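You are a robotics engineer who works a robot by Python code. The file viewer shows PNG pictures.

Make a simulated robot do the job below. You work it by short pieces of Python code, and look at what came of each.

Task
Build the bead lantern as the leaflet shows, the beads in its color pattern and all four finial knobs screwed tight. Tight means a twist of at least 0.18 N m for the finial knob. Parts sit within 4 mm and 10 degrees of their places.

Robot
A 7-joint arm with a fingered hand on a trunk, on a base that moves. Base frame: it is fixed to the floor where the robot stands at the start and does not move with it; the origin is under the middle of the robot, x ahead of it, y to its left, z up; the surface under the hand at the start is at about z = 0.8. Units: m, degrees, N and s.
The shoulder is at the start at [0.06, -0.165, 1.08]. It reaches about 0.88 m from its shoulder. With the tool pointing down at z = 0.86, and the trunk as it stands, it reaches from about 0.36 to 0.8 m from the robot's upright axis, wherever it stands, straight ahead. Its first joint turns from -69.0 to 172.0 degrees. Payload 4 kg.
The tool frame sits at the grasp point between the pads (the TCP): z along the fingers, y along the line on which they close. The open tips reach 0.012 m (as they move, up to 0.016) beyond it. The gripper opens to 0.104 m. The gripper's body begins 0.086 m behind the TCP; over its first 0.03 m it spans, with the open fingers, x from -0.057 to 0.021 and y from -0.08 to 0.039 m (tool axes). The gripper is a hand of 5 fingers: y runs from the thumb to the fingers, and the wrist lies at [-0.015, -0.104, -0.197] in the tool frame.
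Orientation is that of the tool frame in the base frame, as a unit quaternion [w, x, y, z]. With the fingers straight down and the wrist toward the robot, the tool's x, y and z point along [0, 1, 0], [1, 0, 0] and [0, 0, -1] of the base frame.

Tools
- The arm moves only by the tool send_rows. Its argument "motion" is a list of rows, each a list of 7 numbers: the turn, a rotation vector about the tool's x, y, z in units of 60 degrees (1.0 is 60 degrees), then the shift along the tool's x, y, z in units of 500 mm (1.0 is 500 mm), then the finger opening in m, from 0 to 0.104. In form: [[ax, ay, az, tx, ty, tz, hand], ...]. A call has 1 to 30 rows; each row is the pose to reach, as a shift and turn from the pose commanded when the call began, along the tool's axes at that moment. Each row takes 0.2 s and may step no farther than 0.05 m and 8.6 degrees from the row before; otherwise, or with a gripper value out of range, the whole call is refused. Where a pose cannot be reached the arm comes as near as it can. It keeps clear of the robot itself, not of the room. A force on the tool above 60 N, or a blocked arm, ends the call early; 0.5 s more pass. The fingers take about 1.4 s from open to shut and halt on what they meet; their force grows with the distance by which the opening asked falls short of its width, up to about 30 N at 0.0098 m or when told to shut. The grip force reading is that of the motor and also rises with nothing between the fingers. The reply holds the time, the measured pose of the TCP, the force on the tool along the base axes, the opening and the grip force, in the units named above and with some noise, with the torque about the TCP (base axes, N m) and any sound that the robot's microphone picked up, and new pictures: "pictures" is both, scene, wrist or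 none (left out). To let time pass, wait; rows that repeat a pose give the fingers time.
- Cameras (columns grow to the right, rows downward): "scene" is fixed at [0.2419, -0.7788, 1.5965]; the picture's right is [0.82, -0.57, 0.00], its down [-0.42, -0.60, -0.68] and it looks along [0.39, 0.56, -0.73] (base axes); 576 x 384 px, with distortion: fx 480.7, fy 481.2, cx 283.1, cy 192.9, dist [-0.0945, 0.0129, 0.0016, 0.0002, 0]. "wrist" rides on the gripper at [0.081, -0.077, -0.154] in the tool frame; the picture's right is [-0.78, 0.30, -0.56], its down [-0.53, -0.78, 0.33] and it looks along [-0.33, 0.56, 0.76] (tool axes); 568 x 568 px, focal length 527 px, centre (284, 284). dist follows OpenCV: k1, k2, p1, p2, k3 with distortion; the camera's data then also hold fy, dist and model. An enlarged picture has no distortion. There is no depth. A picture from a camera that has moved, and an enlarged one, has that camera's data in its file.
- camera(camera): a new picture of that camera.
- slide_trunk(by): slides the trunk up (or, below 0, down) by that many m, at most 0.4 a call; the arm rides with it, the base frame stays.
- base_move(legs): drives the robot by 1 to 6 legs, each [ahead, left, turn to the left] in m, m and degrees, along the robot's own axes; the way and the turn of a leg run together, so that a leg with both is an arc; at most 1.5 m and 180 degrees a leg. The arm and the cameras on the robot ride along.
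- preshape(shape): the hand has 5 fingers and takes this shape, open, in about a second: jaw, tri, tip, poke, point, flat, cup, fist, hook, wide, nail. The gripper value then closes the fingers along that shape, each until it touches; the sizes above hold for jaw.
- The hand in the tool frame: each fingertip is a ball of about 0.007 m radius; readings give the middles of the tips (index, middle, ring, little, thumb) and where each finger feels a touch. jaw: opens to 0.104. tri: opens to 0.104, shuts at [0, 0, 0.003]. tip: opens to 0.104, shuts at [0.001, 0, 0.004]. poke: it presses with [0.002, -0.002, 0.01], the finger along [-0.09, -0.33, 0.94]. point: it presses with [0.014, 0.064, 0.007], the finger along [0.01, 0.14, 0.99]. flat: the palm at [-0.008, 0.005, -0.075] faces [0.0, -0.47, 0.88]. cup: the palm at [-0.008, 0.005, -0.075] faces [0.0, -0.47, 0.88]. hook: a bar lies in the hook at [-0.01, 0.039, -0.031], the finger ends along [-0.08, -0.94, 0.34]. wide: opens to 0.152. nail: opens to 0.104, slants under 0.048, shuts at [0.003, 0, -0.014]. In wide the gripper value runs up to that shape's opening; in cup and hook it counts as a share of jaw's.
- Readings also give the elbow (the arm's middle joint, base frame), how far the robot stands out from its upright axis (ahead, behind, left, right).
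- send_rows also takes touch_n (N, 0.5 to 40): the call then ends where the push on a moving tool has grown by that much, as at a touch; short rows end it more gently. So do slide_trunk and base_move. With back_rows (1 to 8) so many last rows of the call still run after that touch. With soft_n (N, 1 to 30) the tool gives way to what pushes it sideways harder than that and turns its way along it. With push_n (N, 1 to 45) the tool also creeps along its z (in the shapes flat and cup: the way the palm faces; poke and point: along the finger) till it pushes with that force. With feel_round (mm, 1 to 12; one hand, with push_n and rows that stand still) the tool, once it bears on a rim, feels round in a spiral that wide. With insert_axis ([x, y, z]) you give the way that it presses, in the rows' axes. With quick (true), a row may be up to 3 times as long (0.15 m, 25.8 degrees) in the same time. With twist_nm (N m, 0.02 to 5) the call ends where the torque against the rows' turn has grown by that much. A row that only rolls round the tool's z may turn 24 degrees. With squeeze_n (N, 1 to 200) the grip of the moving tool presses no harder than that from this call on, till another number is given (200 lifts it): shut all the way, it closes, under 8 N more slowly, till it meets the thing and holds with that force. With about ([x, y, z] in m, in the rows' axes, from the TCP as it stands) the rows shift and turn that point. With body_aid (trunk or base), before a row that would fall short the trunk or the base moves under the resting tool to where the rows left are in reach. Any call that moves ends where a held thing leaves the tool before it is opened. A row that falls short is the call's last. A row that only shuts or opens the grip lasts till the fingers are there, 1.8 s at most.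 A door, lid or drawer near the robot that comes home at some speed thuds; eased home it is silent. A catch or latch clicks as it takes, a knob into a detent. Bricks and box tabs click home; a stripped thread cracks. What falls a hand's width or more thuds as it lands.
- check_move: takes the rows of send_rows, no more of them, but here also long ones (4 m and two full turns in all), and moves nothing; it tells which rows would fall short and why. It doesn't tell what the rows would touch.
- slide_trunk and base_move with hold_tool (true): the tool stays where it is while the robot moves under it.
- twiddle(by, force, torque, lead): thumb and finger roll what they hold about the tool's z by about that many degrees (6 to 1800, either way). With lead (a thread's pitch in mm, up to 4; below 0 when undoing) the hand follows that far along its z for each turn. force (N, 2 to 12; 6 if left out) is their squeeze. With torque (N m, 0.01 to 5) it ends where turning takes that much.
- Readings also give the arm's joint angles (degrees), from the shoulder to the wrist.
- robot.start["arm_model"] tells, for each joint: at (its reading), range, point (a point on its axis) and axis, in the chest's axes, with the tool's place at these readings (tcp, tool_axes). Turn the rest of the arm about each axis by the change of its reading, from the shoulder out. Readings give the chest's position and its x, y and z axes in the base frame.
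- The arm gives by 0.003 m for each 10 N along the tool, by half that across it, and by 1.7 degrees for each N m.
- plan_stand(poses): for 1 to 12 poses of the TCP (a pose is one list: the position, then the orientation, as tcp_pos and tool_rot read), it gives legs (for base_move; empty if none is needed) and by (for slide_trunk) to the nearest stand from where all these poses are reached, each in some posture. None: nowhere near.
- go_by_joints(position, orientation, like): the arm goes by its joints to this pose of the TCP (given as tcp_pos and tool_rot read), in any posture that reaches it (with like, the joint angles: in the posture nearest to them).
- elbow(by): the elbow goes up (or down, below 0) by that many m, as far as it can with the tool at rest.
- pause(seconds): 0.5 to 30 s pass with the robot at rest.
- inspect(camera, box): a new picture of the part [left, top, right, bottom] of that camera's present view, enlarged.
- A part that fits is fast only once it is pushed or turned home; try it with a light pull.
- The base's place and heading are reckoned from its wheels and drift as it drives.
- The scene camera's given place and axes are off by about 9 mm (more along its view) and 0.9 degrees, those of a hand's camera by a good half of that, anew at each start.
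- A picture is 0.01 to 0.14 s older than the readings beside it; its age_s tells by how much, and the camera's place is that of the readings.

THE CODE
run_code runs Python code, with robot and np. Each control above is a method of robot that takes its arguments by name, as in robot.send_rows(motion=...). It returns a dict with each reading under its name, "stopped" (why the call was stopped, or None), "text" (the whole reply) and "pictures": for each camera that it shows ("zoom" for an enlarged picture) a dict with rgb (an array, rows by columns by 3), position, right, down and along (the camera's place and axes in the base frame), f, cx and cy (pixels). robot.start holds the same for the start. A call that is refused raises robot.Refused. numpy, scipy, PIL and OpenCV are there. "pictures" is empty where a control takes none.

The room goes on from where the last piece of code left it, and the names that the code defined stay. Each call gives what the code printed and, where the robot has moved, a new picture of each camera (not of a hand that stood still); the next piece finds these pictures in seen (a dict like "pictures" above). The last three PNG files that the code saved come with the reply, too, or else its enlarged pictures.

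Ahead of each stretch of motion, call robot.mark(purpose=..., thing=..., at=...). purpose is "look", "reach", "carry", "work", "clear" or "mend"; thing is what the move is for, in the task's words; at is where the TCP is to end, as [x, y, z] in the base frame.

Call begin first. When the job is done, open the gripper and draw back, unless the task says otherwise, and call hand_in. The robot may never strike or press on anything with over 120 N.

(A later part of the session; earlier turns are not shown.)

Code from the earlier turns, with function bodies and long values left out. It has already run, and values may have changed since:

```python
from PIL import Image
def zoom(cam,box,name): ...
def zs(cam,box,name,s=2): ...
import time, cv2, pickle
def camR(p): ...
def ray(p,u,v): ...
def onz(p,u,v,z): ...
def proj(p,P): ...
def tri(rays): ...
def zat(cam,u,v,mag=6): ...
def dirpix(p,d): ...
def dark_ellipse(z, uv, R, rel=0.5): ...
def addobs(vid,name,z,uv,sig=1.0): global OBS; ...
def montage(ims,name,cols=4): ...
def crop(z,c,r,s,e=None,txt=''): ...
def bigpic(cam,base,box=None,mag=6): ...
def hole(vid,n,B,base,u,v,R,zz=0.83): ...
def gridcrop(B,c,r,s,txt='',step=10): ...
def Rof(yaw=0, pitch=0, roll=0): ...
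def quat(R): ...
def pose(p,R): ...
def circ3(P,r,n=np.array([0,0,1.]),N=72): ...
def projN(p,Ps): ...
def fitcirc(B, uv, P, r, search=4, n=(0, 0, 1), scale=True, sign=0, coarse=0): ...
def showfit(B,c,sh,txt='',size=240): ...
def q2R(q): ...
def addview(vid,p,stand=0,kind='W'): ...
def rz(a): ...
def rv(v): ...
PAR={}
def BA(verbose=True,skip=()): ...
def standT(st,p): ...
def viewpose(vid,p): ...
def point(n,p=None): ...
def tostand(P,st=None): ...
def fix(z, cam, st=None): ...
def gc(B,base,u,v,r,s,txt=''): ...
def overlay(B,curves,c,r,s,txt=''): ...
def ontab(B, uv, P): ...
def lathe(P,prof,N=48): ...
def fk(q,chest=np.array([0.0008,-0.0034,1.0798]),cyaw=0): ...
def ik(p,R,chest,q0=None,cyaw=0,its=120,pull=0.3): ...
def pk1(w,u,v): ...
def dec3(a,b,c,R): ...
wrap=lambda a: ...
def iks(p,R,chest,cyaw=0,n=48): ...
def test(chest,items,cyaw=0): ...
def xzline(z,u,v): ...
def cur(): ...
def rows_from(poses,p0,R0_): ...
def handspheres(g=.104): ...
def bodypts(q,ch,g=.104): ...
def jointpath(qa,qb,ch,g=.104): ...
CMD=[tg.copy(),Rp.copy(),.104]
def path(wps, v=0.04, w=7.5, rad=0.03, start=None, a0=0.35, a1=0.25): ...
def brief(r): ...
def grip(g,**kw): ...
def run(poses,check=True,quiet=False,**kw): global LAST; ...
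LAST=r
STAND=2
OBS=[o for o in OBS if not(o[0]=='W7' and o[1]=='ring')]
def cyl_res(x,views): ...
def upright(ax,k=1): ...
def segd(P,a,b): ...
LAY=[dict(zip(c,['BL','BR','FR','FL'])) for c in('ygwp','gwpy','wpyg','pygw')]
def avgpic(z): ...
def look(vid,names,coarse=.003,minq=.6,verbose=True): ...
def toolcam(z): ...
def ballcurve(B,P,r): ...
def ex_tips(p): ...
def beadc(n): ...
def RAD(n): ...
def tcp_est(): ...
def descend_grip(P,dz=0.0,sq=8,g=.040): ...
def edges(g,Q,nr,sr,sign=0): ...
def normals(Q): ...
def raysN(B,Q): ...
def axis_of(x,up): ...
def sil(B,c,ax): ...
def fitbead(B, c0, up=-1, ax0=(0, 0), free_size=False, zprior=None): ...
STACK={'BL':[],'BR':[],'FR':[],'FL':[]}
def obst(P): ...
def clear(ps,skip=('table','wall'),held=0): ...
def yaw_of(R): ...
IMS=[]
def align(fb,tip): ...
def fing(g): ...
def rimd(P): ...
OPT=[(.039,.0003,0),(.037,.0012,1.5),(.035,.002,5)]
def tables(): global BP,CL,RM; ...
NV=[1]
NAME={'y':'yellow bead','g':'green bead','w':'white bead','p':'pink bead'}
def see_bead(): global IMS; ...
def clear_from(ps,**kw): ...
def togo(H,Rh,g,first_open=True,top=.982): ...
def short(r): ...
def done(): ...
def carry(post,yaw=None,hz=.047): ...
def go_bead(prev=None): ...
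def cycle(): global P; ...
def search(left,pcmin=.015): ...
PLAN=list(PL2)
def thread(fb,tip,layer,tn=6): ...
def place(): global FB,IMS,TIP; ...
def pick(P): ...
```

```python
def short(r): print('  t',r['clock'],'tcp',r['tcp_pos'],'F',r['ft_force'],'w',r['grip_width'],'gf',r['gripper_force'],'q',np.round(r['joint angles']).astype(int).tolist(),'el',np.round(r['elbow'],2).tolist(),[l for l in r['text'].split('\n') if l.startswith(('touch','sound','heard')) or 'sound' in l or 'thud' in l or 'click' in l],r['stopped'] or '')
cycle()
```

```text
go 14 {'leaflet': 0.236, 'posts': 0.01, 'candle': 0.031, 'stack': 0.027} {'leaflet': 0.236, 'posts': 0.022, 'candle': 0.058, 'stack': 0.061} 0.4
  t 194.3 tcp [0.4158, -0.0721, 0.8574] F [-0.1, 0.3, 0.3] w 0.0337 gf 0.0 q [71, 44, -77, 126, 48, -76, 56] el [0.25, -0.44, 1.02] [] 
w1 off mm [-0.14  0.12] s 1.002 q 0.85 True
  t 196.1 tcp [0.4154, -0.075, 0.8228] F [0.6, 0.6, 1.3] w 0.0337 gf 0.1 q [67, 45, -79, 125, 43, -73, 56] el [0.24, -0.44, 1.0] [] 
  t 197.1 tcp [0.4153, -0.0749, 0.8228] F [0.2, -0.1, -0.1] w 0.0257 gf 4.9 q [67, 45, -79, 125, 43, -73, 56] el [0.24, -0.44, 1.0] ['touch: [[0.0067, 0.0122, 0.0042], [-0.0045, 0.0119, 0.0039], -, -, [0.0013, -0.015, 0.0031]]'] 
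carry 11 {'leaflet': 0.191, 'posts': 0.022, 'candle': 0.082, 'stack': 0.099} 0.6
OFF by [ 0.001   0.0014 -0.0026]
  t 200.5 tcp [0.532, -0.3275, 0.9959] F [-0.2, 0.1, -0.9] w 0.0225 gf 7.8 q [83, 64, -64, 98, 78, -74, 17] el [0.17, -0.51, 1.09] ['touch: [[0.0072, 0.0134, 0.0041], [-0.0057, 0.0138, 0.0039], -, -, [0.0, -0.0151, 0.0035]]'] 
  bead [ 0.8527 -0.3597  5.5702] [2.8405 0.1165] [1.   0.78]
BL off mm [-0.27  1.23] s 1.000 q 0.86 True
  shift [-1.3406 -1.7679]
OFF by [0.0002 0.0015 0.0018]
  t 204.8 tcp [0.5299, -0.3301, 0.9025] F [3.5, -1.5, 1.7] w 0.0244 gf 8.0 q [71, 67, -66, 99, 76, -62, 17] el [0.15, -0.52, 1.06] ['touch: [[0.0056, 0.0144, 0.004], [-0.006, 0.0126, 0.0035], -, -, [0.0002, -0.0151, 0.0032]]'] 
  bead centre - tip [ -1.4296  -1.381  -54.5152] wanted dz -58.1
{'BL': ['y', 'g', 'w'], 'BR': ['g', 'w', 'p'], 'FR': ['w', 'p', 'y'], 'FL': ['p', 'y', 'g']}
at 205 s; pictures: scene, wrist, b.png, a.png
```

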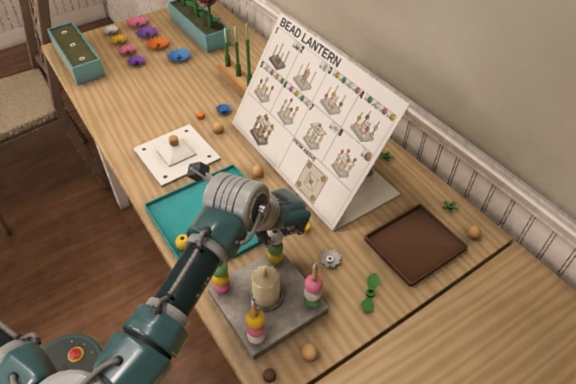

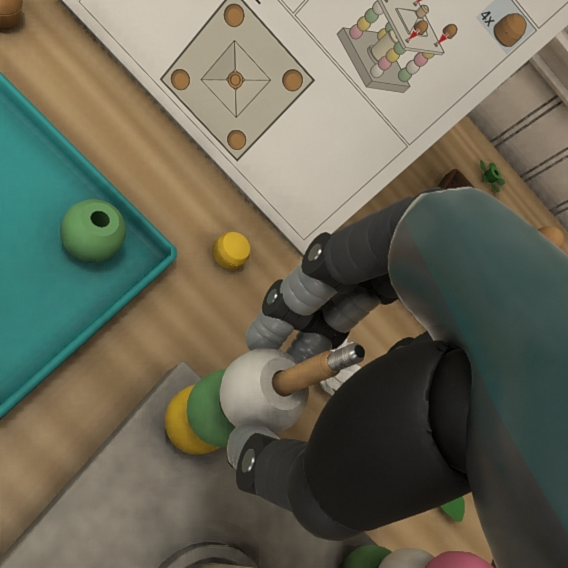

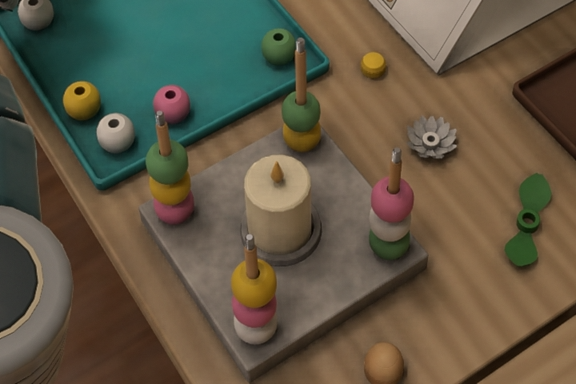

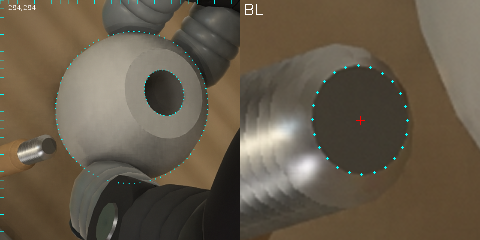

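```python
def sim_arm(ps):
    q=np.array(LAST['joint angles'],float);ch=np.array(LAST['chest position']);cy=np.degrees(np.arctan2(LAST['chest axes'][1][0],LAST['chest axes'][0][0]))
    off=np.array(LAST['tcp_pos'])-fk(q,ch,cy)[0];ch=ch+off;out={};M,b=standT(STAND,PAR)
    for p,R,g in ps:
        for it in range(8):
            P_,Rc_,pts,axs=fk(q,ch,cy);e=np.r_[p-P_,.3*cv2.Rodrigues(R@Rc_.T)[0].ravel()];J=np.r_[np.cross(axs,P_-pts).T,.3*axs.T]
            q=q+np.degrees(J.T@np.linalg.solve(J@J.T+1e-5*np.eye(6),e))
        A=np.r_[np.linspace(pts[3],pts[5],8),np.linspace(pts[1],pts[3],5)];rad=np.r_[[.07,.06,.05,.04,.035,.035,.04,.045],[.06]*4+[.07]]
        for k,d in obst(A@M.T+b).items(): out[k]=min(out.get(k,9),round(float((d-rad).min()),3))
    return {k:out[k] for k in('posts','stack','leaflet','table')},np.round(q).tolist(),np.round(pts[3],2).tolist()
def go_bead(prev=None):
    n,yaw,i,post,_=PLAN[0];g=OPT[i][0];H=beadc(n)+[0,0,.040]
    ps=togo(H,Rof(yaw),g);t=robot.check_move(motion=rows_from(ps[:30],CMD[0],CMD[1]))['text']
    if 'would fall short' in t: raise RuntimeError(t)
    full=ps+[(H-[0,0,.036],Rof(yaw),g)];a=sim_arm(full);cf=clear_from(full[-1:]);print('arm',a,'hand at grasp',cf)
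    if min(a[0].values())<.015 or min(cf['posts'],cf['stack'])<.009: raise RuntimeError('arm too near')
    robot.mark(purpose='reach',thing=NAME[n[0]],at=(beadc(n)+[0,0,.004]).tolist())
    r=run(ps,check=False,quiet=True);short(r)
    if r['stopped']: raise RuntimeError('stopped')
    return r
cycle()
```

```text
go 11 {'leaflet': 0.162, 'posts': 0.012, 'candle': 0.035, 'stack': 0.029} {'leaflet': 0.184, 'posts': 0.025, 'candle': 0.065, 'stack': 0.037} 0.4
arm ({'posts': 0.086, 'stack': 0.11, 'leaflet': 0.313, 'table': 0.173}, [68.0, 52.0, -78.0, 119.0, 39.0, -94.0, 94.0], [0.22, -0.48, 1.02]) hand at grasp {'leaflet': 0.178, 'posts': 0.047, 'candle': 0.07, 'stack': 0.037}
  t 208.8 tcp [0.4633, -0.2321, 0.8568] F [0.1, -0.5, 0.2] w 0.0391 gf 0.0 q [73, 53, -77, 121, 44, -97, 92] el [0.22, -0.47, 1.04] [] 
p4 off mm [-0.29  0.29] s 1.001 q 1.00 True
w4 off mm [-0.19  0.26] s 1.001 q 1.00 True
OFF by [-0.0021 -0.0004 -0.0005]
  t 210.7 tcp [0.4626, -0.234, 0.821] F [0.2, -0.1, 1.0] w 0.0391 gf 0.0 q [69, 53, -79, 120, 39, -94, 93] el [0.21, -0.47, 1.02] [] 
  t 211.9 tcp [0.4631, -0.2325, 0.8212] F [-0.8, 0.0, 1.7] w 0.0252 gf 7.8 q [69, 53, -79, 119, 39, -94, 93] el [0.21, -0.47, 1.01] ['touch: [[0.0067, 0.0137, 0.0046], [-0.0063, 0.0123, 0.0032], -, -, [-0.0002, -0.0146, 0.0031]]'] 
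carry 10 {'leaflet': 0.182, 'posts': 0.022, 'candle': 0.061, 'stack': 0.038} 0.6
OFF by [-0.0004  0.0019 -0.0005]
  t 214.3 tcp [0.5306, -0.327, 0.998] F [0.3, 0.0, -0.9] w 0.0241 gf 8.0 q [82, 64, -63, 98, 78, -74, 17] el [0.16, -0.51, 1.09] ['touch: [[0.0077, 0.0133, 0.004], [-0.007, 0.0134, 0.003], -, -, [0.0001, -0.0149, 0.0026]]'] 
  bead [ 0.1239 -0.152   3.5247] [ 1.5114 -0.1902] [1.  0.8]
BL off mm [-0.83 -0.07] s 1.004 q 0.88 True
  shift [-0.4543 -1.9074]
  t 217.7 tcp [0.531, -0.3301, 0.9235] F [-0.2, -0.1, 0.2] w 0.0234 gf 8.2 q [73, 66, -65, 100, 74, -65, 18] el [0.15, -0.51, 1.07] ['touch: [[0.0077, 0.0125, 0.0043], [-0.007, 0.0128, 0.0041], -, -, [-0.0006, -0.0155, 0.0039]]'] 
  bead centre - tip [  0.6571  -1.0104 -31.5175] wanted dz -31.1
{'BL': ['y', 'g', 'w', 'p'], 'BR': ['g', 'w', 'p'], 'FR': ['w', 'p', 'y'], 'FL': ['p', 'y', 'g']}
at 218 s; pictures: scene, wrist, b.png, a.png
```

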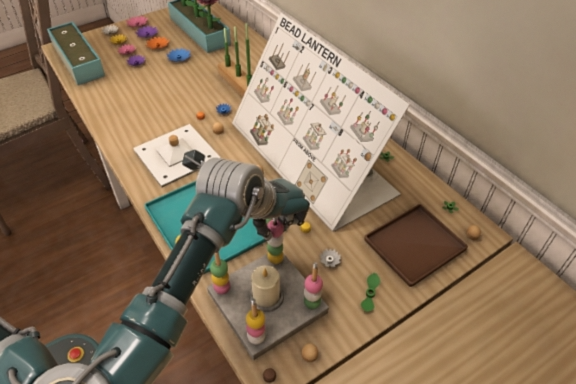

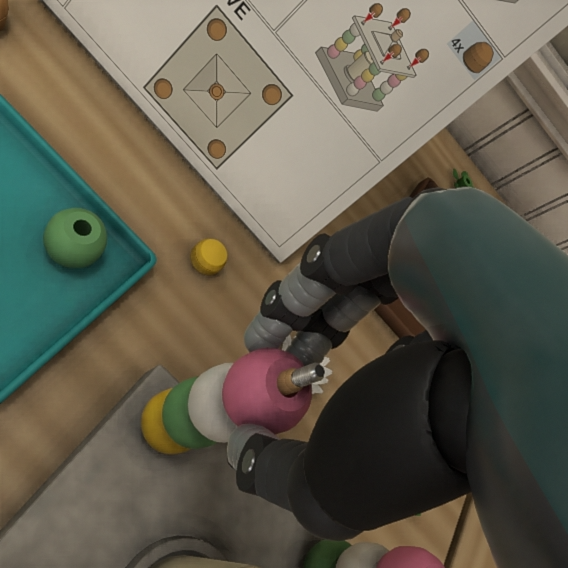

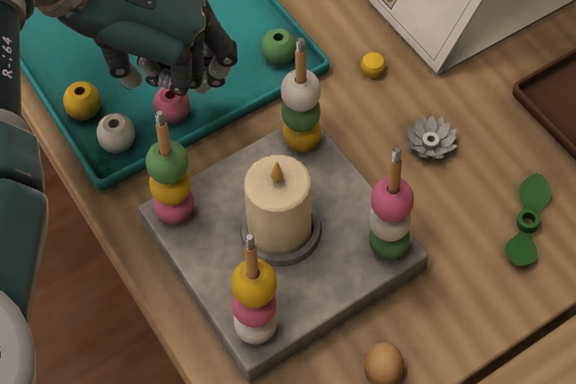

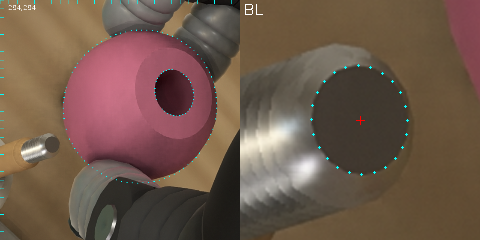

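```python
cycle()
```

```text
go 9 {'leaflet': 0.174, 'posts': 0.013, 'candle': 0.052, 'stack': 0.025} {'leaflet': 0.221, 'posts': 0.024, 'candle': 0.076, 'stack': 0.037} 0.4
arm ({'posts': 0.058, 'stack': 0.087, 'leaflet': 0.326, 'table': 0.173}, [60.0, 72.0, -71.0, 123.0, 65.0, -51.0, 20.0], [0.12, -0.54, 1.04]) hand at grasp {'leaflet': 0.221, 'posts': 0.02, 'candle': 0.082, 'stack': 0.02}
  t 221.1 tcp [0.4114, -0.2308, 0.8575] F [-0.2, -0.1, 1.0] w 0.0358 gf 0.0 q [64, 73, -70, 124, 70, -55, 18] el [0.11, -0.53, 1.06] [] 
w4 off mm [0.54 0.58] s 1.003 q 0.89 True
y2 off mm [0.47 0.77] s 1.002 q 1.00 True
  t 222.9 tcp [0.4126, -0.2323, 0.8217] F [0.2, -0.1, 0.2] w 0.0358 gf 0.0 q [60, 72, -72, 123, 65, -51, 19] el [0.11, -0.53, 1.04] [] 
  t 224.2 tcp [0.4125, -0.2323, 0.8219] F [-0.5, 0.3, -0.7] w 0.0221 gf 6.7 q [60, 72, -72, 123, 65, -51, 19] el [0.11, -0.53, 1.04] ['touch: [[0.0062, 0.0133, 0.004], [-0.0068, 0.0131, 0.0041], -, -, [0.0001, -0.0146, 0.004]]'] 
carry 8 {'leaflet': 0.221, 'posts': 0.018, 'candle': 0.081, 'stack': 0.022} 0.6
  t 226.3 tcp [0.4145, -0.3284, 0.9975] F [0.9, 0.1, -0.2] w 0.0223 gf 7.8 q [76, 81, -56, 121, 83, -74, 25] el [0.07, -0.55, 1.1] ['touch: [[0.0074, 0.0125, 0.0042], [-0.006, 0.0133, 0.0038], -, -, [0.0002, -0.0145, 0.0036]]'] 
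  bead [-0.2567 -0.6134  4.4546] [0.0413 0.4411] [1.  0.8]
FL off mm [ 0.12 -0.04] s 0.998 q 0.92 True
  shift [ 0.589  -0.6814]
OFF by [0.0006 0.0021 0.0016]
  t 229.6 tcp [0.416, -0.3278, 0.927] F [-2.4, -0.3, 0.5] w 0.0224 gf 7.7 q [67, 84, -61, 123, 75, -63, 26] el [0.06, -0.55, 1.09] ['touch: [[0.0068, 0.0122, 0.0039], [-0.007, 0.0118, 0.0038], -, -, [-0.0006, -0.0156, 0.0032]]'] 
  bead centre - tip [  0.4933   0.4147 -28.9467] wanted dz -31.1
{'BL': ['y', 'g', 'w', 'p'], 'BR': ['g', 'w', 'p'], 'FR': ['w', 'p', 'y'], 'FL': ['p', 'y', 'g', 'w']}
at 230 s; pictures: scene, wrist, b.png, a.png
```

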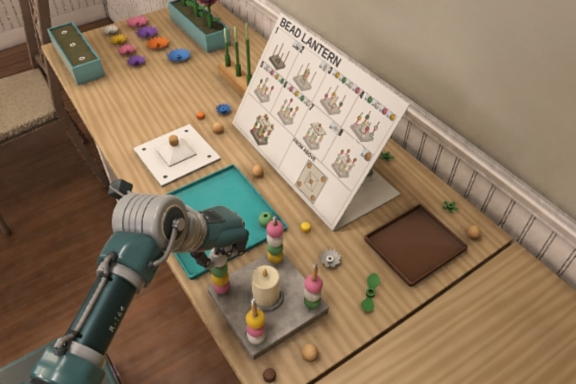

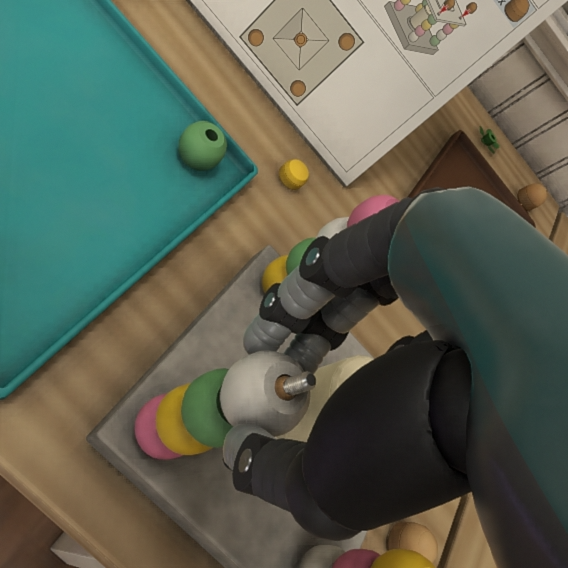

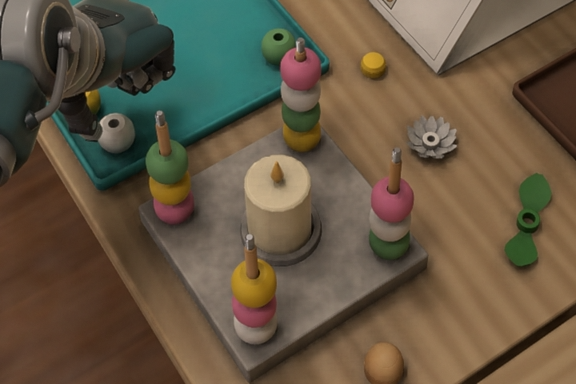

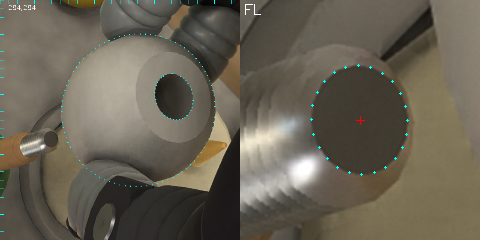

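```python
cycle()
```

```text
go 11 {'leaflet': 0.237, 'posts': 0.017, 'candle': 0.056, 'stack': 0.028} {'leaflet': 0.237, 'posts': 0.042, 'candle': 0.11, 'stack': 0.041} 0.4
arm ({'posts': 0.04, 'stack': 0.052, 'leaflet': 0.325, 'table': 0.173}, [58.0, 64.0, -67.0, 116.0, 87.0, -55.0, -20.0], [0.15, -0.52, 1.02]) hand at grasp {'leaflet': 0.224, 'posts': 0.025, 'candle': 0.093, 'stack': 0.025}
OFF by [-0.0003  0.0025 -0.0007]
  t 233.2 tcp [0.4044, -0.1841, 0.8568] F [0.1, -0.4, -0.1] w 0.0376 gf 0.0 q [66, 65, -69, 118, 91, -58, -18] el [0.15, -0.51, 1.04] [] 
y2 off mm [-0.07  0.34] s 0.999 q 0.83 True
OFF by [ 0.0013  0.0026 -0.0016]
  t 235.1 tcp [0.4069, -0.1855, 0.8203] F [0.1, -0.4, 0.8] w 0.0376 gf 0.1 q [62, 64, -71, 116, 88, -54, -20] el [0.15, -0.51, 1.03] [] 
OFF by [ 0.0011  0.0026 -0.0013]
  t 236.2 tcp [0.4067, -0.1855, 0.8206] F [-0.5, -0.4, 0.4] w 0.0219 gf 5.2 q [62, 64, -71, 116, 88, -54, -20] el [0.15, -0.51, 1.03] ['touch: [[0.0079, 0.0123, 0.0033], [-0.0067, 0.012, 0.004], -, -, [0.0, -0.0157, 0.0035]]'] 
carry 12 {'leaflet': 0.221, 'posts': 0.022, 'candle': 0.065, 'stack': 0.027} 0.6
  t 239.2 tcp [0.5309, -0.444, 0.9983] F [-0.1, -0.2, -0.1] w 0.0197 gf 8.3 q [79, 70, -58, 85, 85, -74, -2] el [0.13, -0.53, 1.09] ['touch: [[0.0083, 0.0116, 0.0037], [-0.0071, 0.0127, 0.0031], -, -, [-0.0002, -0.0159, 0.0046]]'] 
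  bead [ 0.3745 -1.2176  4.1553] [ 2.6095 -0.1289] [1.   0.79]
BR off mm [ 0.22 -0.27] s 0.996 q 0.86 True
  shift [ 0.6977 -1.6781]
OFF by [-0.0006  0.0022  0.0009]
  t 242.6 tcp [0.5308, -0.4453, 0.9256] F [0.6, 0.9, 0.0] w 0.0202 gf 8.1 q [73, 73, -64, 86, 89, -62, -4] el [0.12, -0.53, 1.08] ['touch: [[0.0081, 0.0133, 0.0039], [-0.0069, 0.0129, 0.0038], -, -, [-0.0008, -0.0153, 0.0038]]'] 
  bead centre - tip [ -1.3469   0.2783 -30.0312] wanted dz -31.1
{'BL': ['y', 'g', 'w', 'p'], 'BR': ['g', 'w', 'p', 'y'], 'FR': ['w', 'p', 'y'], 'FL': ['p', 'y', 'g', 'w']}
at 243 s; pictures: scene, wrist, b.png, a.png
```

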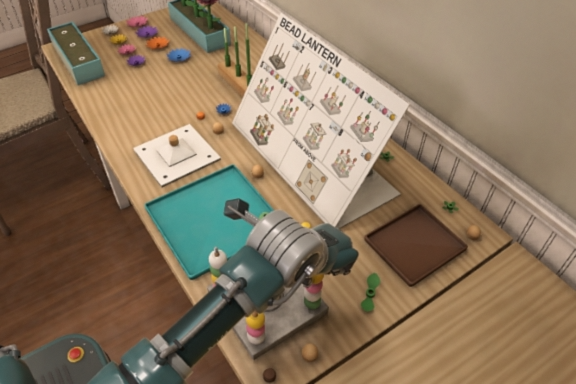

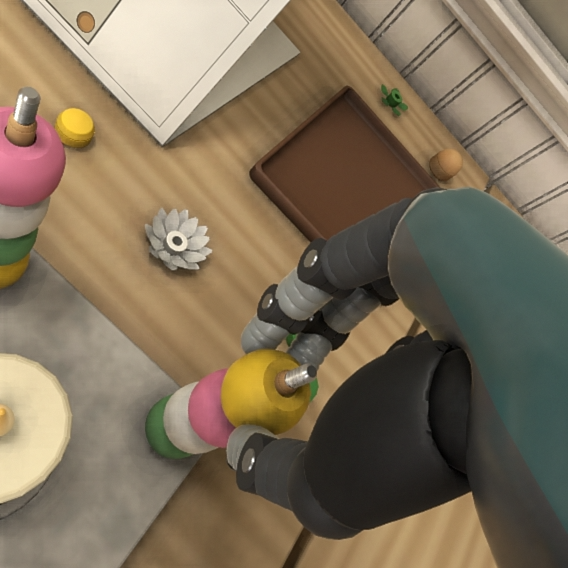

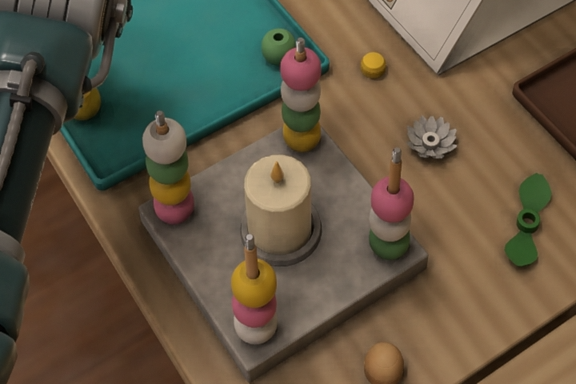

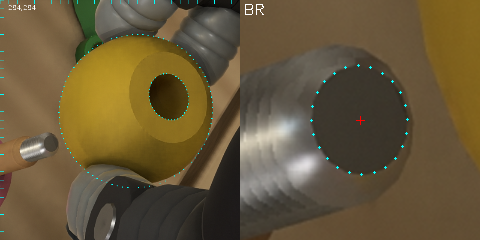

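```python
b=beadc('g4');print(b)
for y in(-50,-45,-30,-10,0,10):
    o_=[]
    for g,dz,oy in[(.035,.002,0),(.035,.003,-.001),(.036,.003,-.0015)]:
        f,rad=fing(g);P=b+[0,0,.0037+dz]+(f+[0,oy,0])@Rof(y).T;o_.append(round((rimd(P)-rad).min()*1000,1))
    print(y,o_,clear_from([(b+[0,0,.006],Rof(y),.035)]))
```

```text
[ 0.5723 -0.2313  0.8175]
-50 [np.float64(-0.9), np.float64(0.3), np.float64(0.3)] {'leaflet': 0.076, 'posts': 0.043, 'candle': 0.102, 'stack': 0.031}
-45 [np.float64(-1.4), np.float64(-0.2), np.float64(-0.2)] {'leaflet': 0.075, 'posts': 0.043, 'candle': 0.103, 'stack': 0.031}
-30 [np.float64(-2.0), np.float64(-0.9), np.float64(-0.9)] {'leaflet': 0.073, 'posts': 0.045, 'candle': 0.103, 'stack': 0.034}
-10 [np.float64(-2.0), np.float64(-0.8), np.float64(-0.8)] {'leaflet': 0.073, 'posts': 0.045, 'candle': 0.093, 'stack': 0.034}
0 [np.float64(-1.7), np.float64(-0.4), np.float64(-0.4)] {'leaflet': 0.074, 'posts': 0.037, 'candle': 0.086, 'stack': 0.027}
10 [np.float64(-2.0), np.float64(-0.8), np.float64(-0.8)] {'leaflet': 0.073, 'posts': 0.028, 'candle': 0.076, 'stack': 0.018}
at 243 s; pictures: none, as the robot has not moved
```

```python
OPT.append((.035,.0035,0));PLAN[0]=('g4',0,3,'FR',20)
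go_bead();zs('scene',[190,200,350,360],'b.png',1);P=see_bead();assert np.linalg.norm(P-beadc('g4'))<.0025
pick(P+[-.0013,0,0]);place()
```

```text
go 11 {'leaflet': 0.087, 'posts': 0.015, 'candle': 0.061, 'stack': 0.026} {'leaflet': 0.087, 'posts': 0.017, 'candle': 0.063, 'stack': 0.038} 0.9
arm ({'posts': 0.034, 'stack': 0.053, 'leaflet': 0.243, 'table': 0.17}, [70.0, 49.0, -76.0, 96.0, 49.0, -65.0, 52.0], [0.23, -0.46, 1.02]) hand at grasp {'leaflet': 0.074, 'posts': 0.037, 'candle': 0.085, 'stack': 0.026}
OFF by [-0.0006 -0.     -0.0024]
  t 246.4 tcp [0.5717, -0.2313, 0.8551] F [1.0, 0.3, -0.7] w 0.0353 gf 0.0 q [72, 49, -73, 98, 51, -69, 50] el [0.23, -0.46, 1.04] [] 
g4 off mm [ 0.4  -0.35] s 1.000 q 1.00 True
OFF by [-0.0006  0.0022 -0.002 ]
  t 248.0 tcp [0.5714, -0.2305, 0.8237] F [0.8, 0.3, 0.3] w 0.0353 gf 0.1 q [68, 49, -74, 97, 48, -66, 51] el [0.23, -0.46, 1.02] [] 
OFF by [-0.0006  0.0023 -0.0017]
  t 249.2 tcp [0.5714, -0.2304, 0.824] F [0.3, -0.4, 0.2] w 0.0252 gf 6.1 q [68, 49, -74, 97, 48, -66, 51] el [0.23, -0.46, 1.02] ['touch: [[0.0076, 0.0143, 0.0037], [-0.0069, 0.014, 0.0039], -, -, [-0.0003, -0.0138, 0.0029]]'] 
carry 11 {'leaflet': 0.078, 'posts': 0.021, 'candle': 0.065, 'stack': 0.027} 0.6
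OFF by [ 0.0001  0.002  -0.0009]
  t 251.8 tcp [0.4146, -0.4427, 0.9976] F [0.6, -0.5, -0.2] w 0.0231 gf 8.5 q [76, 91, -59, 108, 94, -69, 2] el [0.02, -0.55, 1.11] ['touch: [[0.007, 0.015, 0.0036], [-0.007, 0.0137, 0.0043], -, -, [-0.0004, -0.014, 0.0026]]'] 
  bead [-0.1127  0.2866  7.191 ] [-0.7977  1.2164] [1.   0.77]
FR off mm [0.25 0.24] s 0.996 q 1.00 True
  shift [-0.137 -1.848]
  t 255.0 tcp [0.4139, -0.4468, 0.927] F [0.1, 0.6, -0.6] w 0.0218 gf 8.0 q [69, 94, -66, 111, 90, -54, 2] el [-0.0, -0.55, 1.11] ['touch: [[0.0066, 0.0138, 0.0039], [-0.0076, 0.013, 0.0036], -, -, [-0.0003, -0.0149, 0.0029]]'] 
  bead centre - tip [ -0.3594  -2.4413 -31.6741] wanted dz -31.1
{'BL': ['y', 'g', 'w', 'p'], 'BR': ['g', 'w', 'p', 'y'], 'FR': ['w', 'p', 'y', 'g'], 'FL': ['p', 'y', 'g', 'w']}
at 255 s; pictures: scene, wrist, b.png, a.png
```

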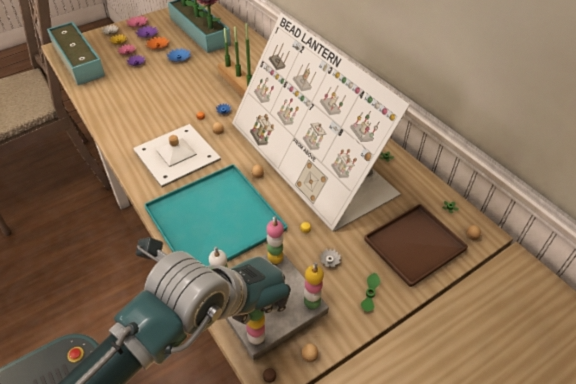

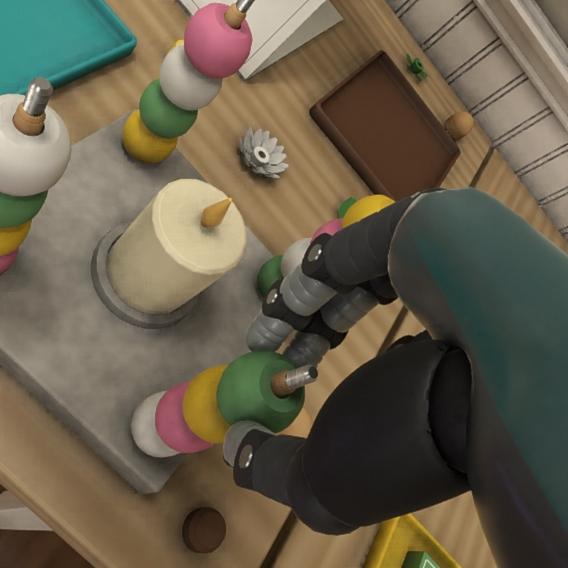

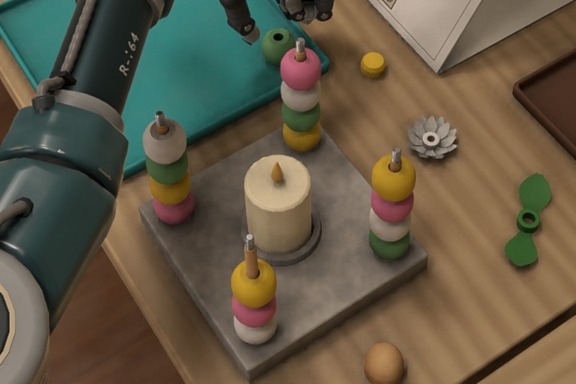

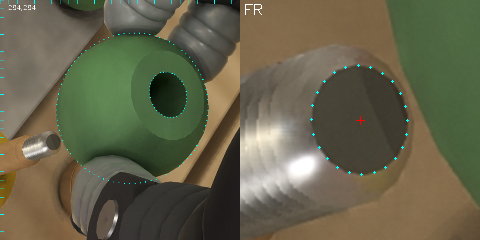

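```python
BA();zr=zat('scene',176,152,6);zrf=fix(zr,'scene')
for n in('r1','r2','r3','r4'):
    P_=tostand(point(n));uz=projN(zrf,[P_])[0];c,s,q,sh=fitcirc(zrf,uz,P_,.005,search=3,coarse=4,sign=1);print(n,(onz(zrf,*c,P_[2])-P_)*1000,s,q)
RC=tostand(np.r_[PAR['roof'][:2],PAR['roof'][3]]);print(RC)
Image.fromarray(overlay(zrf,lathe(RC,[(.0108,.029),(.0108,.046),(.007,.050)]),projN(zrf,[RC+[0,0,.035]])[0],70,7)).save('a.png')
```

```text
status 4 14
S [ 0.0019  0.0035  0.0132 -0.0044 -0.0053 -0.0077] +- [0.0012 0.0008 0.0009 0.0007 0.0013 0.0013]
W [ 0.0041 -0.0016  0.0004  0.0054 -0.0015 -0.0037] +- [0.0003 0.0003 0.0004 0.0009 0.0008 0.0007]
base [ 0.4772 -0.3865  0.0025  0.9516  0.824 ] +- [0.0005 0.0005 0.0017 0.0005 0.0007]
side [0.1161] +- [0.0001]
zb [0.8311] +- [0.0005]
roof [0.5152 0.0736 0.029  0.8079] +- [0.0007 0.0005 0.0019 0.0005]
st1 [ 0.0013  0.0037 -0.0023] +- [0.0008 0.002  0.0042]
st2 [0.0046 0.0003 0.0057] +- [0.0005 0.0005 0.0016]
cost 57.17921703829731 116 []
view noise {'vW8': [-2.2, -0.0, -0.4, 0.1, -1.1, 0.5], 'vB4': [-2.3, -1.5, -1.6, -0.1, 0.4, -0.1], 'vP11': [0.7, 1.9, -0.2, 0.4, -0.2, -0.1], 'vB16': [2.4, 0.2, 0.9, -0.0, -0.3, 0.2], 'vB18': [2.0, 0.3, 0.5, -0.1, -0.3, -0.2], 'vP23': [0.3, -2.6, 0.7, -0.6, -0.0, 0.2]}
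r1 [0.0104 0.1244 0.    ] 0.979289189325777 1.0
r2 [0.1306 0.0737 0.    ] 0.980527150180496 1.0
r3 [0.2002 0.0389 0.    ] 0.9813444117096755 1.0
r4 [0.0706 0.0937 0.    ] 0.9838533699460799 1.0
[0.5132 0.0731 0.8079]
at 255 s; pictures: a.png
```

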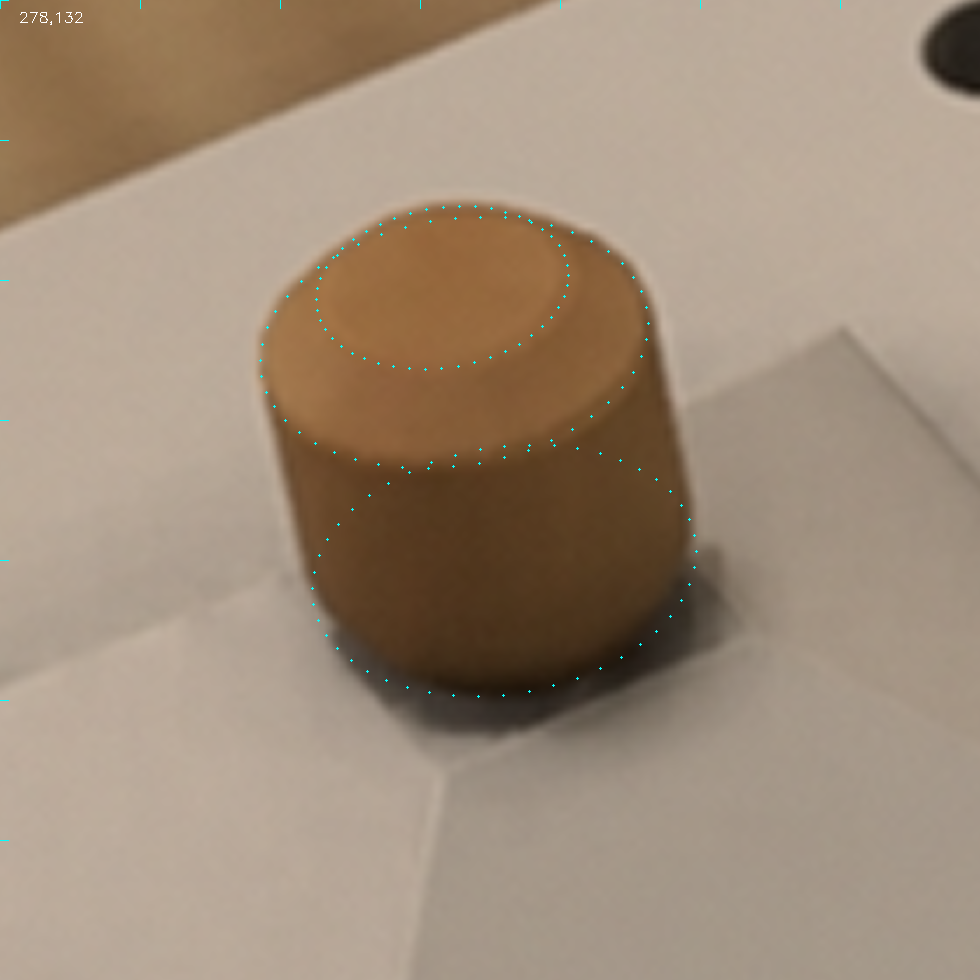

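```python
YR=17;H=RC+[0,0,.075];ps=togo(H,Rof(YR),.038);print(sim_arm(ps+[(H-[0,0,.033],Rof(YR),.038)]))
robot.mark(purpose='reach',thing='roof',at=(RC+[0,0,.042]).tolist())
r=run(ps,quiet=True);short(r)
IMS=[];o=look('R0',['r1','r2','r3','r4'],coarse=.003);montage(IMS,'a.png',4)
zs('scene',[190,200,350,360],'b.png',2)
```

```text
go 16 {'leaflet': 0.152, 'posts': 0.013, 'candle': 0.033, 'stack': 0.005} {'leaflet': 0.152, 'posts': 0.017, 'candle': 0.059, 'stack': 0.04} 0.4
({'posts': 0.044, 'stack': 0.047, 'leaflet': 0.305, 'table': 0.141}, [74.0, 13.0, -79.0, 92.0, 43.0, -79.0, 61.0], [0.33, -0.28, 1.01])
OFF by [0.0009 0.0025 0.0008]
  t 260.1 tcp [0.5141, 0.0756, 0.8837] F [-0.3, -0.2, -0.5] w 0.0361 gf 0.1 q [80, 14, -80, 94, 48, -80, 62] el [0.34, -0.28, 1.04] [] 
r2 off mm [-1.09 -0.96] s 0.989 q 0.99 True
r3 off mm [-0.97 -0.94] s 1.013 q 0.47 False
at 260 s; pictures: scene, wrist, a.png, b.png
```

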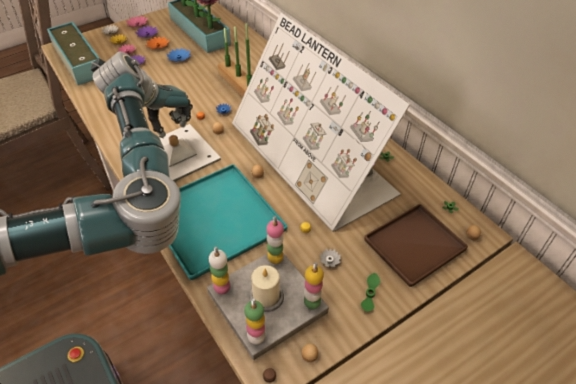

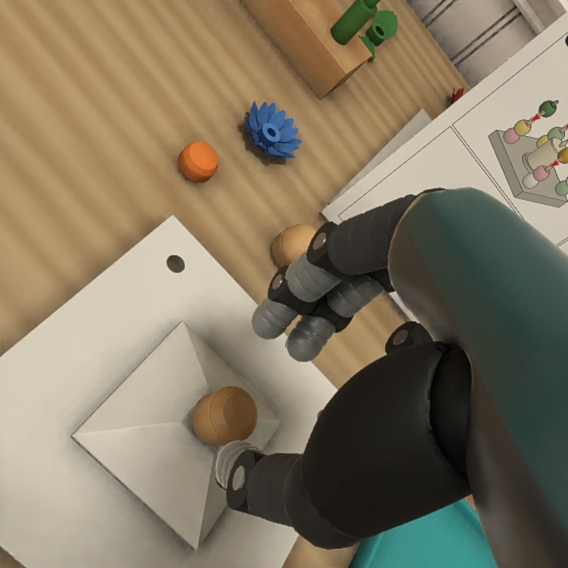

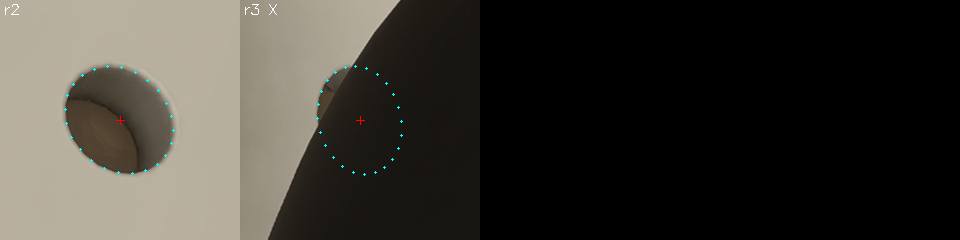

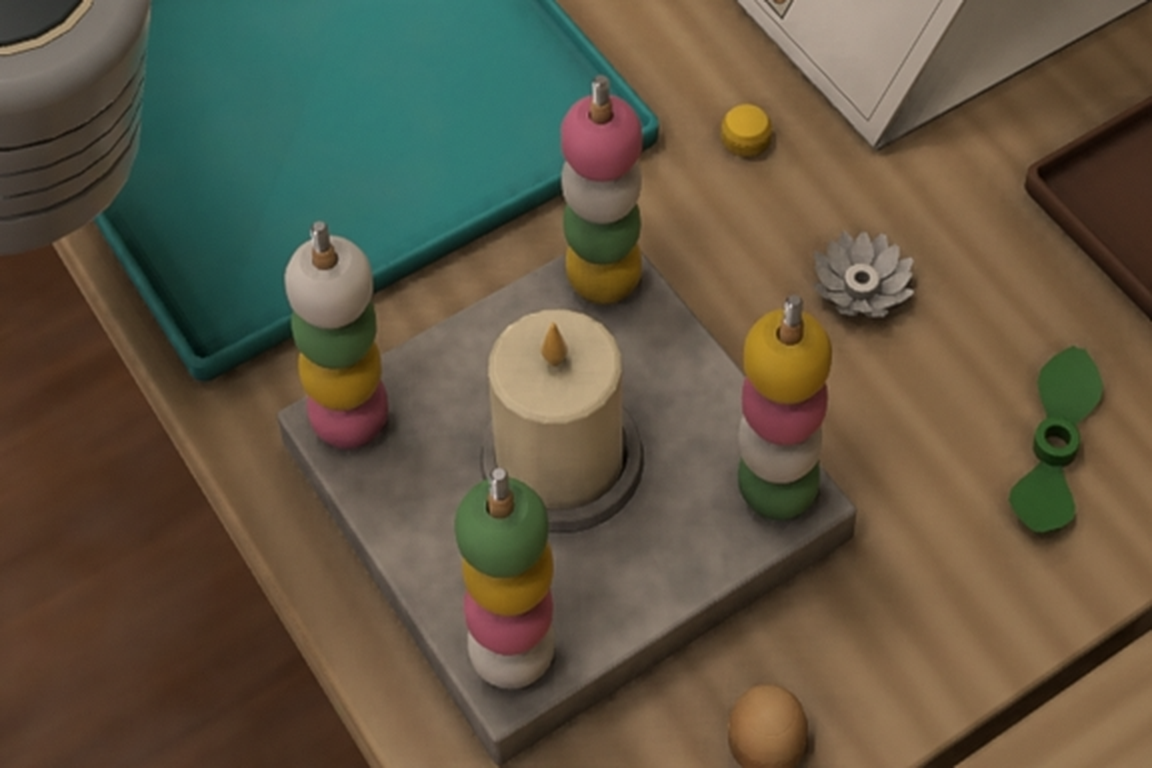

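```python
Ph=RC+(o['r2']-tostand(point('r2')))+[0,0,.0385]
p,R=tcp_est();err=p-CMD[0];G=Ph+[0,0,.0037]+CMD[1]@[-.0005,.0005,0]-np.r_[err[:2]*.7,err[2]*.5]
r=run([(np.r_[G[:2],CMD[0][2]-.01],CMD[1],.038),(G,CMD[1],.038)],touch_n=4,quiet=True);short(r)
assert not r['stopped']
z=zat('wrist',265,400,4);T=toolcam(z);p,R=tcp_est();hc=R.T@(Ph-p);print(hc)
Image.fromarray(overlay(T,[circ3(hc-[0,0,.0075],.0108),circ3(hc-[0,0,.0115],.007),circ3(hc+[0,0,.0075],.0108)],np.array([284,284]),280,1.5)).save('a.png')
```

```text
OFF by [ 0.0028  0.0002 -0.0004]
  t 262.0 tcp [0.5143, 0.0703, 0.8493] F [-0.6, 0.5, 0.1] w 0.0361 gf 0.1 q [76, 14, -82, 94, 44, -78, 63] el [0.33, -0.28, 1.02] [] 
[ 0.0015 -0.0019  0.0029]
at 262 s; pictures: scene, wrist, a.png
```

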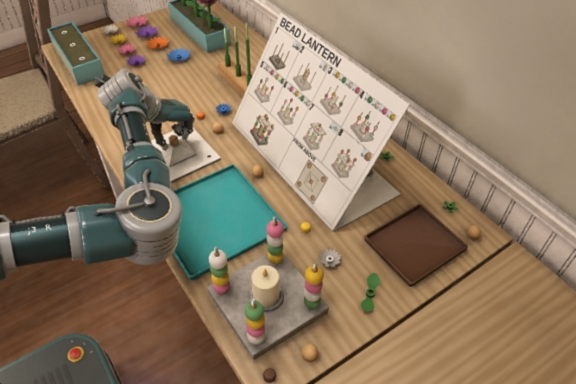

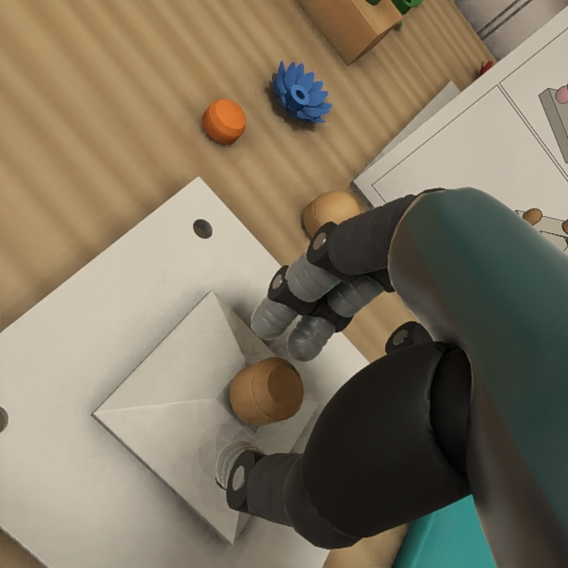

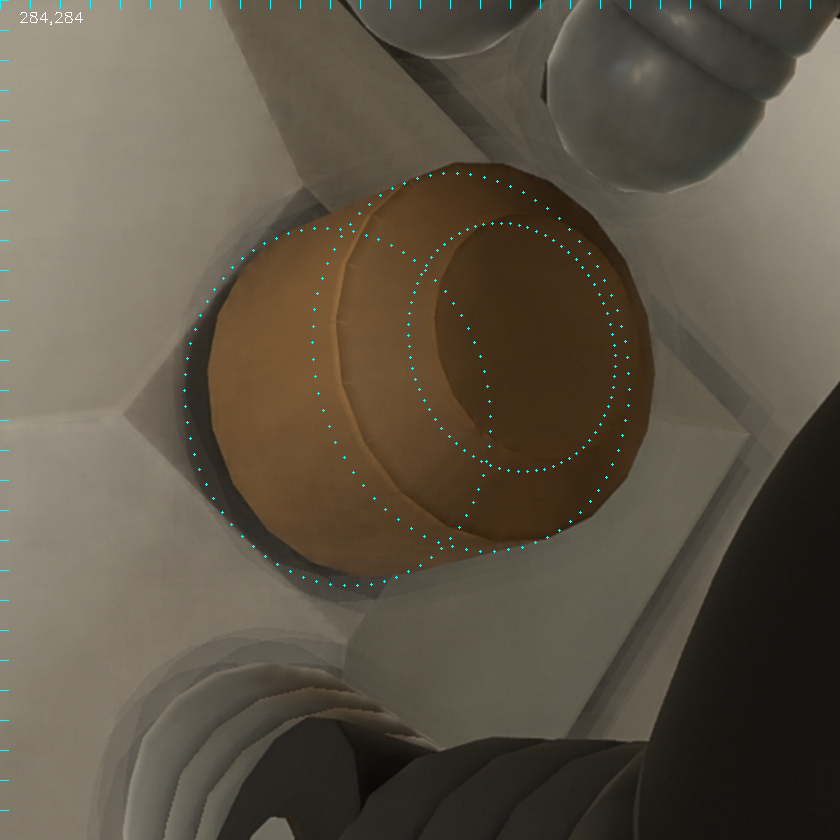

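```python
r=grip(0.0,squeeze_n=14,quiet=True);short(r);print(r['fingertips'])
IMS=[];o=look('R1',['r2'],coarse=.008);OBS=[x for x in OBS if x[0]!='R1'];print(o)
zr=zat('scene',176,152,6);zrf=fix(zr,'scene');RH_={}
for n in('r1','r2','r3','r4'):
    P_=tostand(point(n));uz=projN(zrf,[P_])[0];c,s,q,sh=fitcirc(zrf,uz,P_,.0049,search=3,coarse=14,sign=1);print(n,(onz(zrf,*c,P_[2])-P_)*1000,s,q);IMS.append(showfit(zr,c,sh,n))
montage(IMS,'a.png',5)
```

```text
OFF by [ 0.0027  0.0002 -0.0008]
  t 263.4 tcp [0.5142, 0.0703, 0.8489] F [0.1, 0.7, -0.3] w 0.0128 gf 9.8 q [76, 14, -82, 94, 44, -78, 63] el [0.33, -0.28, 1.02] ['touch: [[0.006, 0.0097, 0.0044], [-0.0075, 0.0079, 0.0039], -, -, [-0.0002, -0.0112, 0.0035]]'] 
[[0.0086, 0.013, 0.0035], [-0.0088, 0.0124, 0.0041], [-0.025, -0.0071, -0.0584], [-0.0354, -0.0084, -0.064], [0.0006, -0.0164, 0.0028]]
r2 off mm [ 0.36 -2.34] s 0.981 q 0.88 True
{'r2': array([0.5702, 0.1301, 0.8079])}
r1 [ 0.0898 12.8344  0.    ] 1.2343260020907068 0.3194444444444444
r2 [ 0.3289 -8.2141  0.    ] 0.9786846198836694 0.3333333333333333
r3 [-0.4153 -0.3323  0.    ] 1.0004376748451822 1.0
r4 [ 6.2744 -0.2761 -0.    ] 1.0080817362987669 0.4027777777777778
at 263 s; pictures: scene, wrist, a.png
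```

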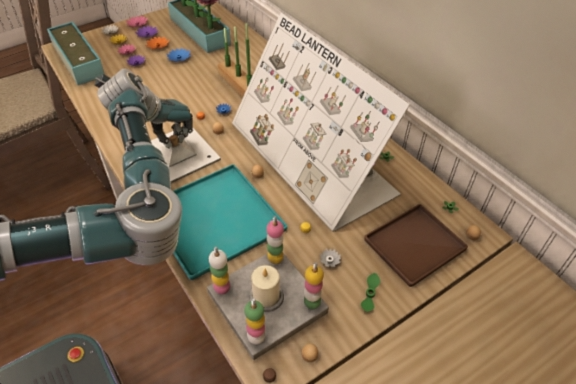

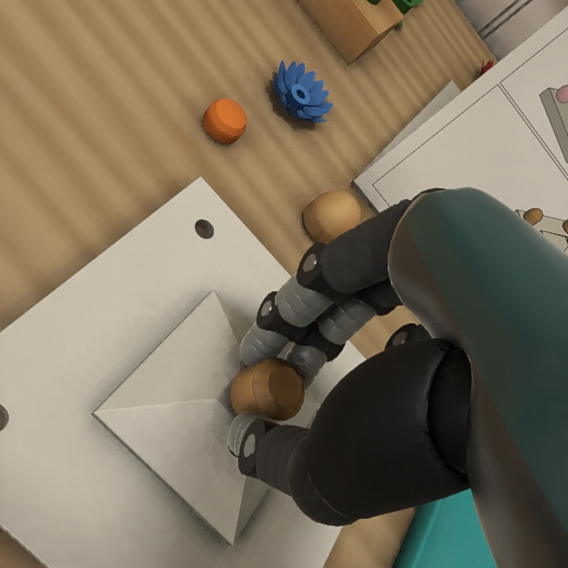

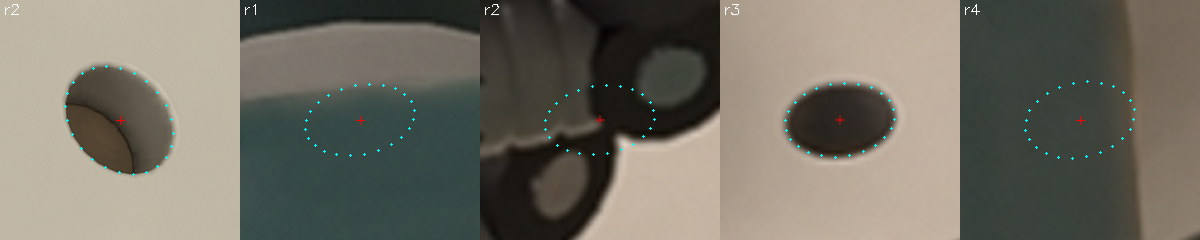

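```python
p,R=tcp_est();RT=R.T@(RC+[-.0003,-.0004,0]-p);print(RT)
BC=tostand(np.r_[PAR['base'][:2],PAR['base'][3]]);dyaw=np.degrees(PAR['base'][2]-PAR['roof'][2]);print(BC,dyaw)
Rpl=Rof(YR+dyaw);Hh=BC+[0,0,.007+.013]-Rpl@RT
p0=CMD[0].copy()
ps=path([(p0+[0,0,.05],CMD[1],0),(np.array([.49,-.15,Hh[2]+.012]),Rpl,0),(Hh,Rpl,0)],v=.038,rad=[.03,.1]);print(np.round([x[0] for x in ps],3),sim_arm(ps))
robot.mark(purpose='carry',thing='roof',at=(Hh-[0,0,.033]).tolist())
r=run(ps,quiet=True);short(r)
zs('scene',[195,190,345,290],'a.png',2)
```

```text
[ 0.0017 -0.0008  0.041 ]
[ 0.4726 -0.3867  0.9516] -1.515251585686973
[[ 0.511  0.07   0.863]
 [ 0.511  0.067  0.888]
 [ 0.509  0.044  0.915]
 [ 0.506  0.012  0.933]
 [ 0.503 -0.02   0.951]
 [ 0.5   -0.051  0.969]
 [ 0.497 -0.083  0.986]
 [ 0.493 -0.117  1.   ]
 [ 0.491 -0.152  1.011]
 [ 0.488 -0.188  1.017]
 [ 0.485 -0.224  1.02 ]
 [ 0.482 -0.261  1.019]
 [ 0.48  -0.297  1.017]
 [ 0.477 -0.333  1.015]
 [ 0.476 -0.361  1.014]
 [ 0.474 -0.379  1.013]
 [ 0.474 -0.388  1.013]] ({'posts': 0.042, 'stack': 0.05, 'leaflet': 0.312, 'table': 0.157}, [80.0, 78.0, -59.0, 105.0, 86.0, -75.0, 11.0], [0.1, -0.55, 1.09])
  t 267.2 tcp [0.4744, -0.3872, 1.0115] F [0.0, -0.2, -1.1] w 0.0103 gf 14.1 q [76, 76, -56, 104, 85, -75, 10] el [0.1, -0.54, 1.1] ['touch: [[0.006, 0.0086, 0.0044], [-0.0058, 0.0092, 0.0055], -, -, [-0.0004, -0.0107, 0.0029]]']
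at 267 s; pictures: scene, wrist, a.png
```

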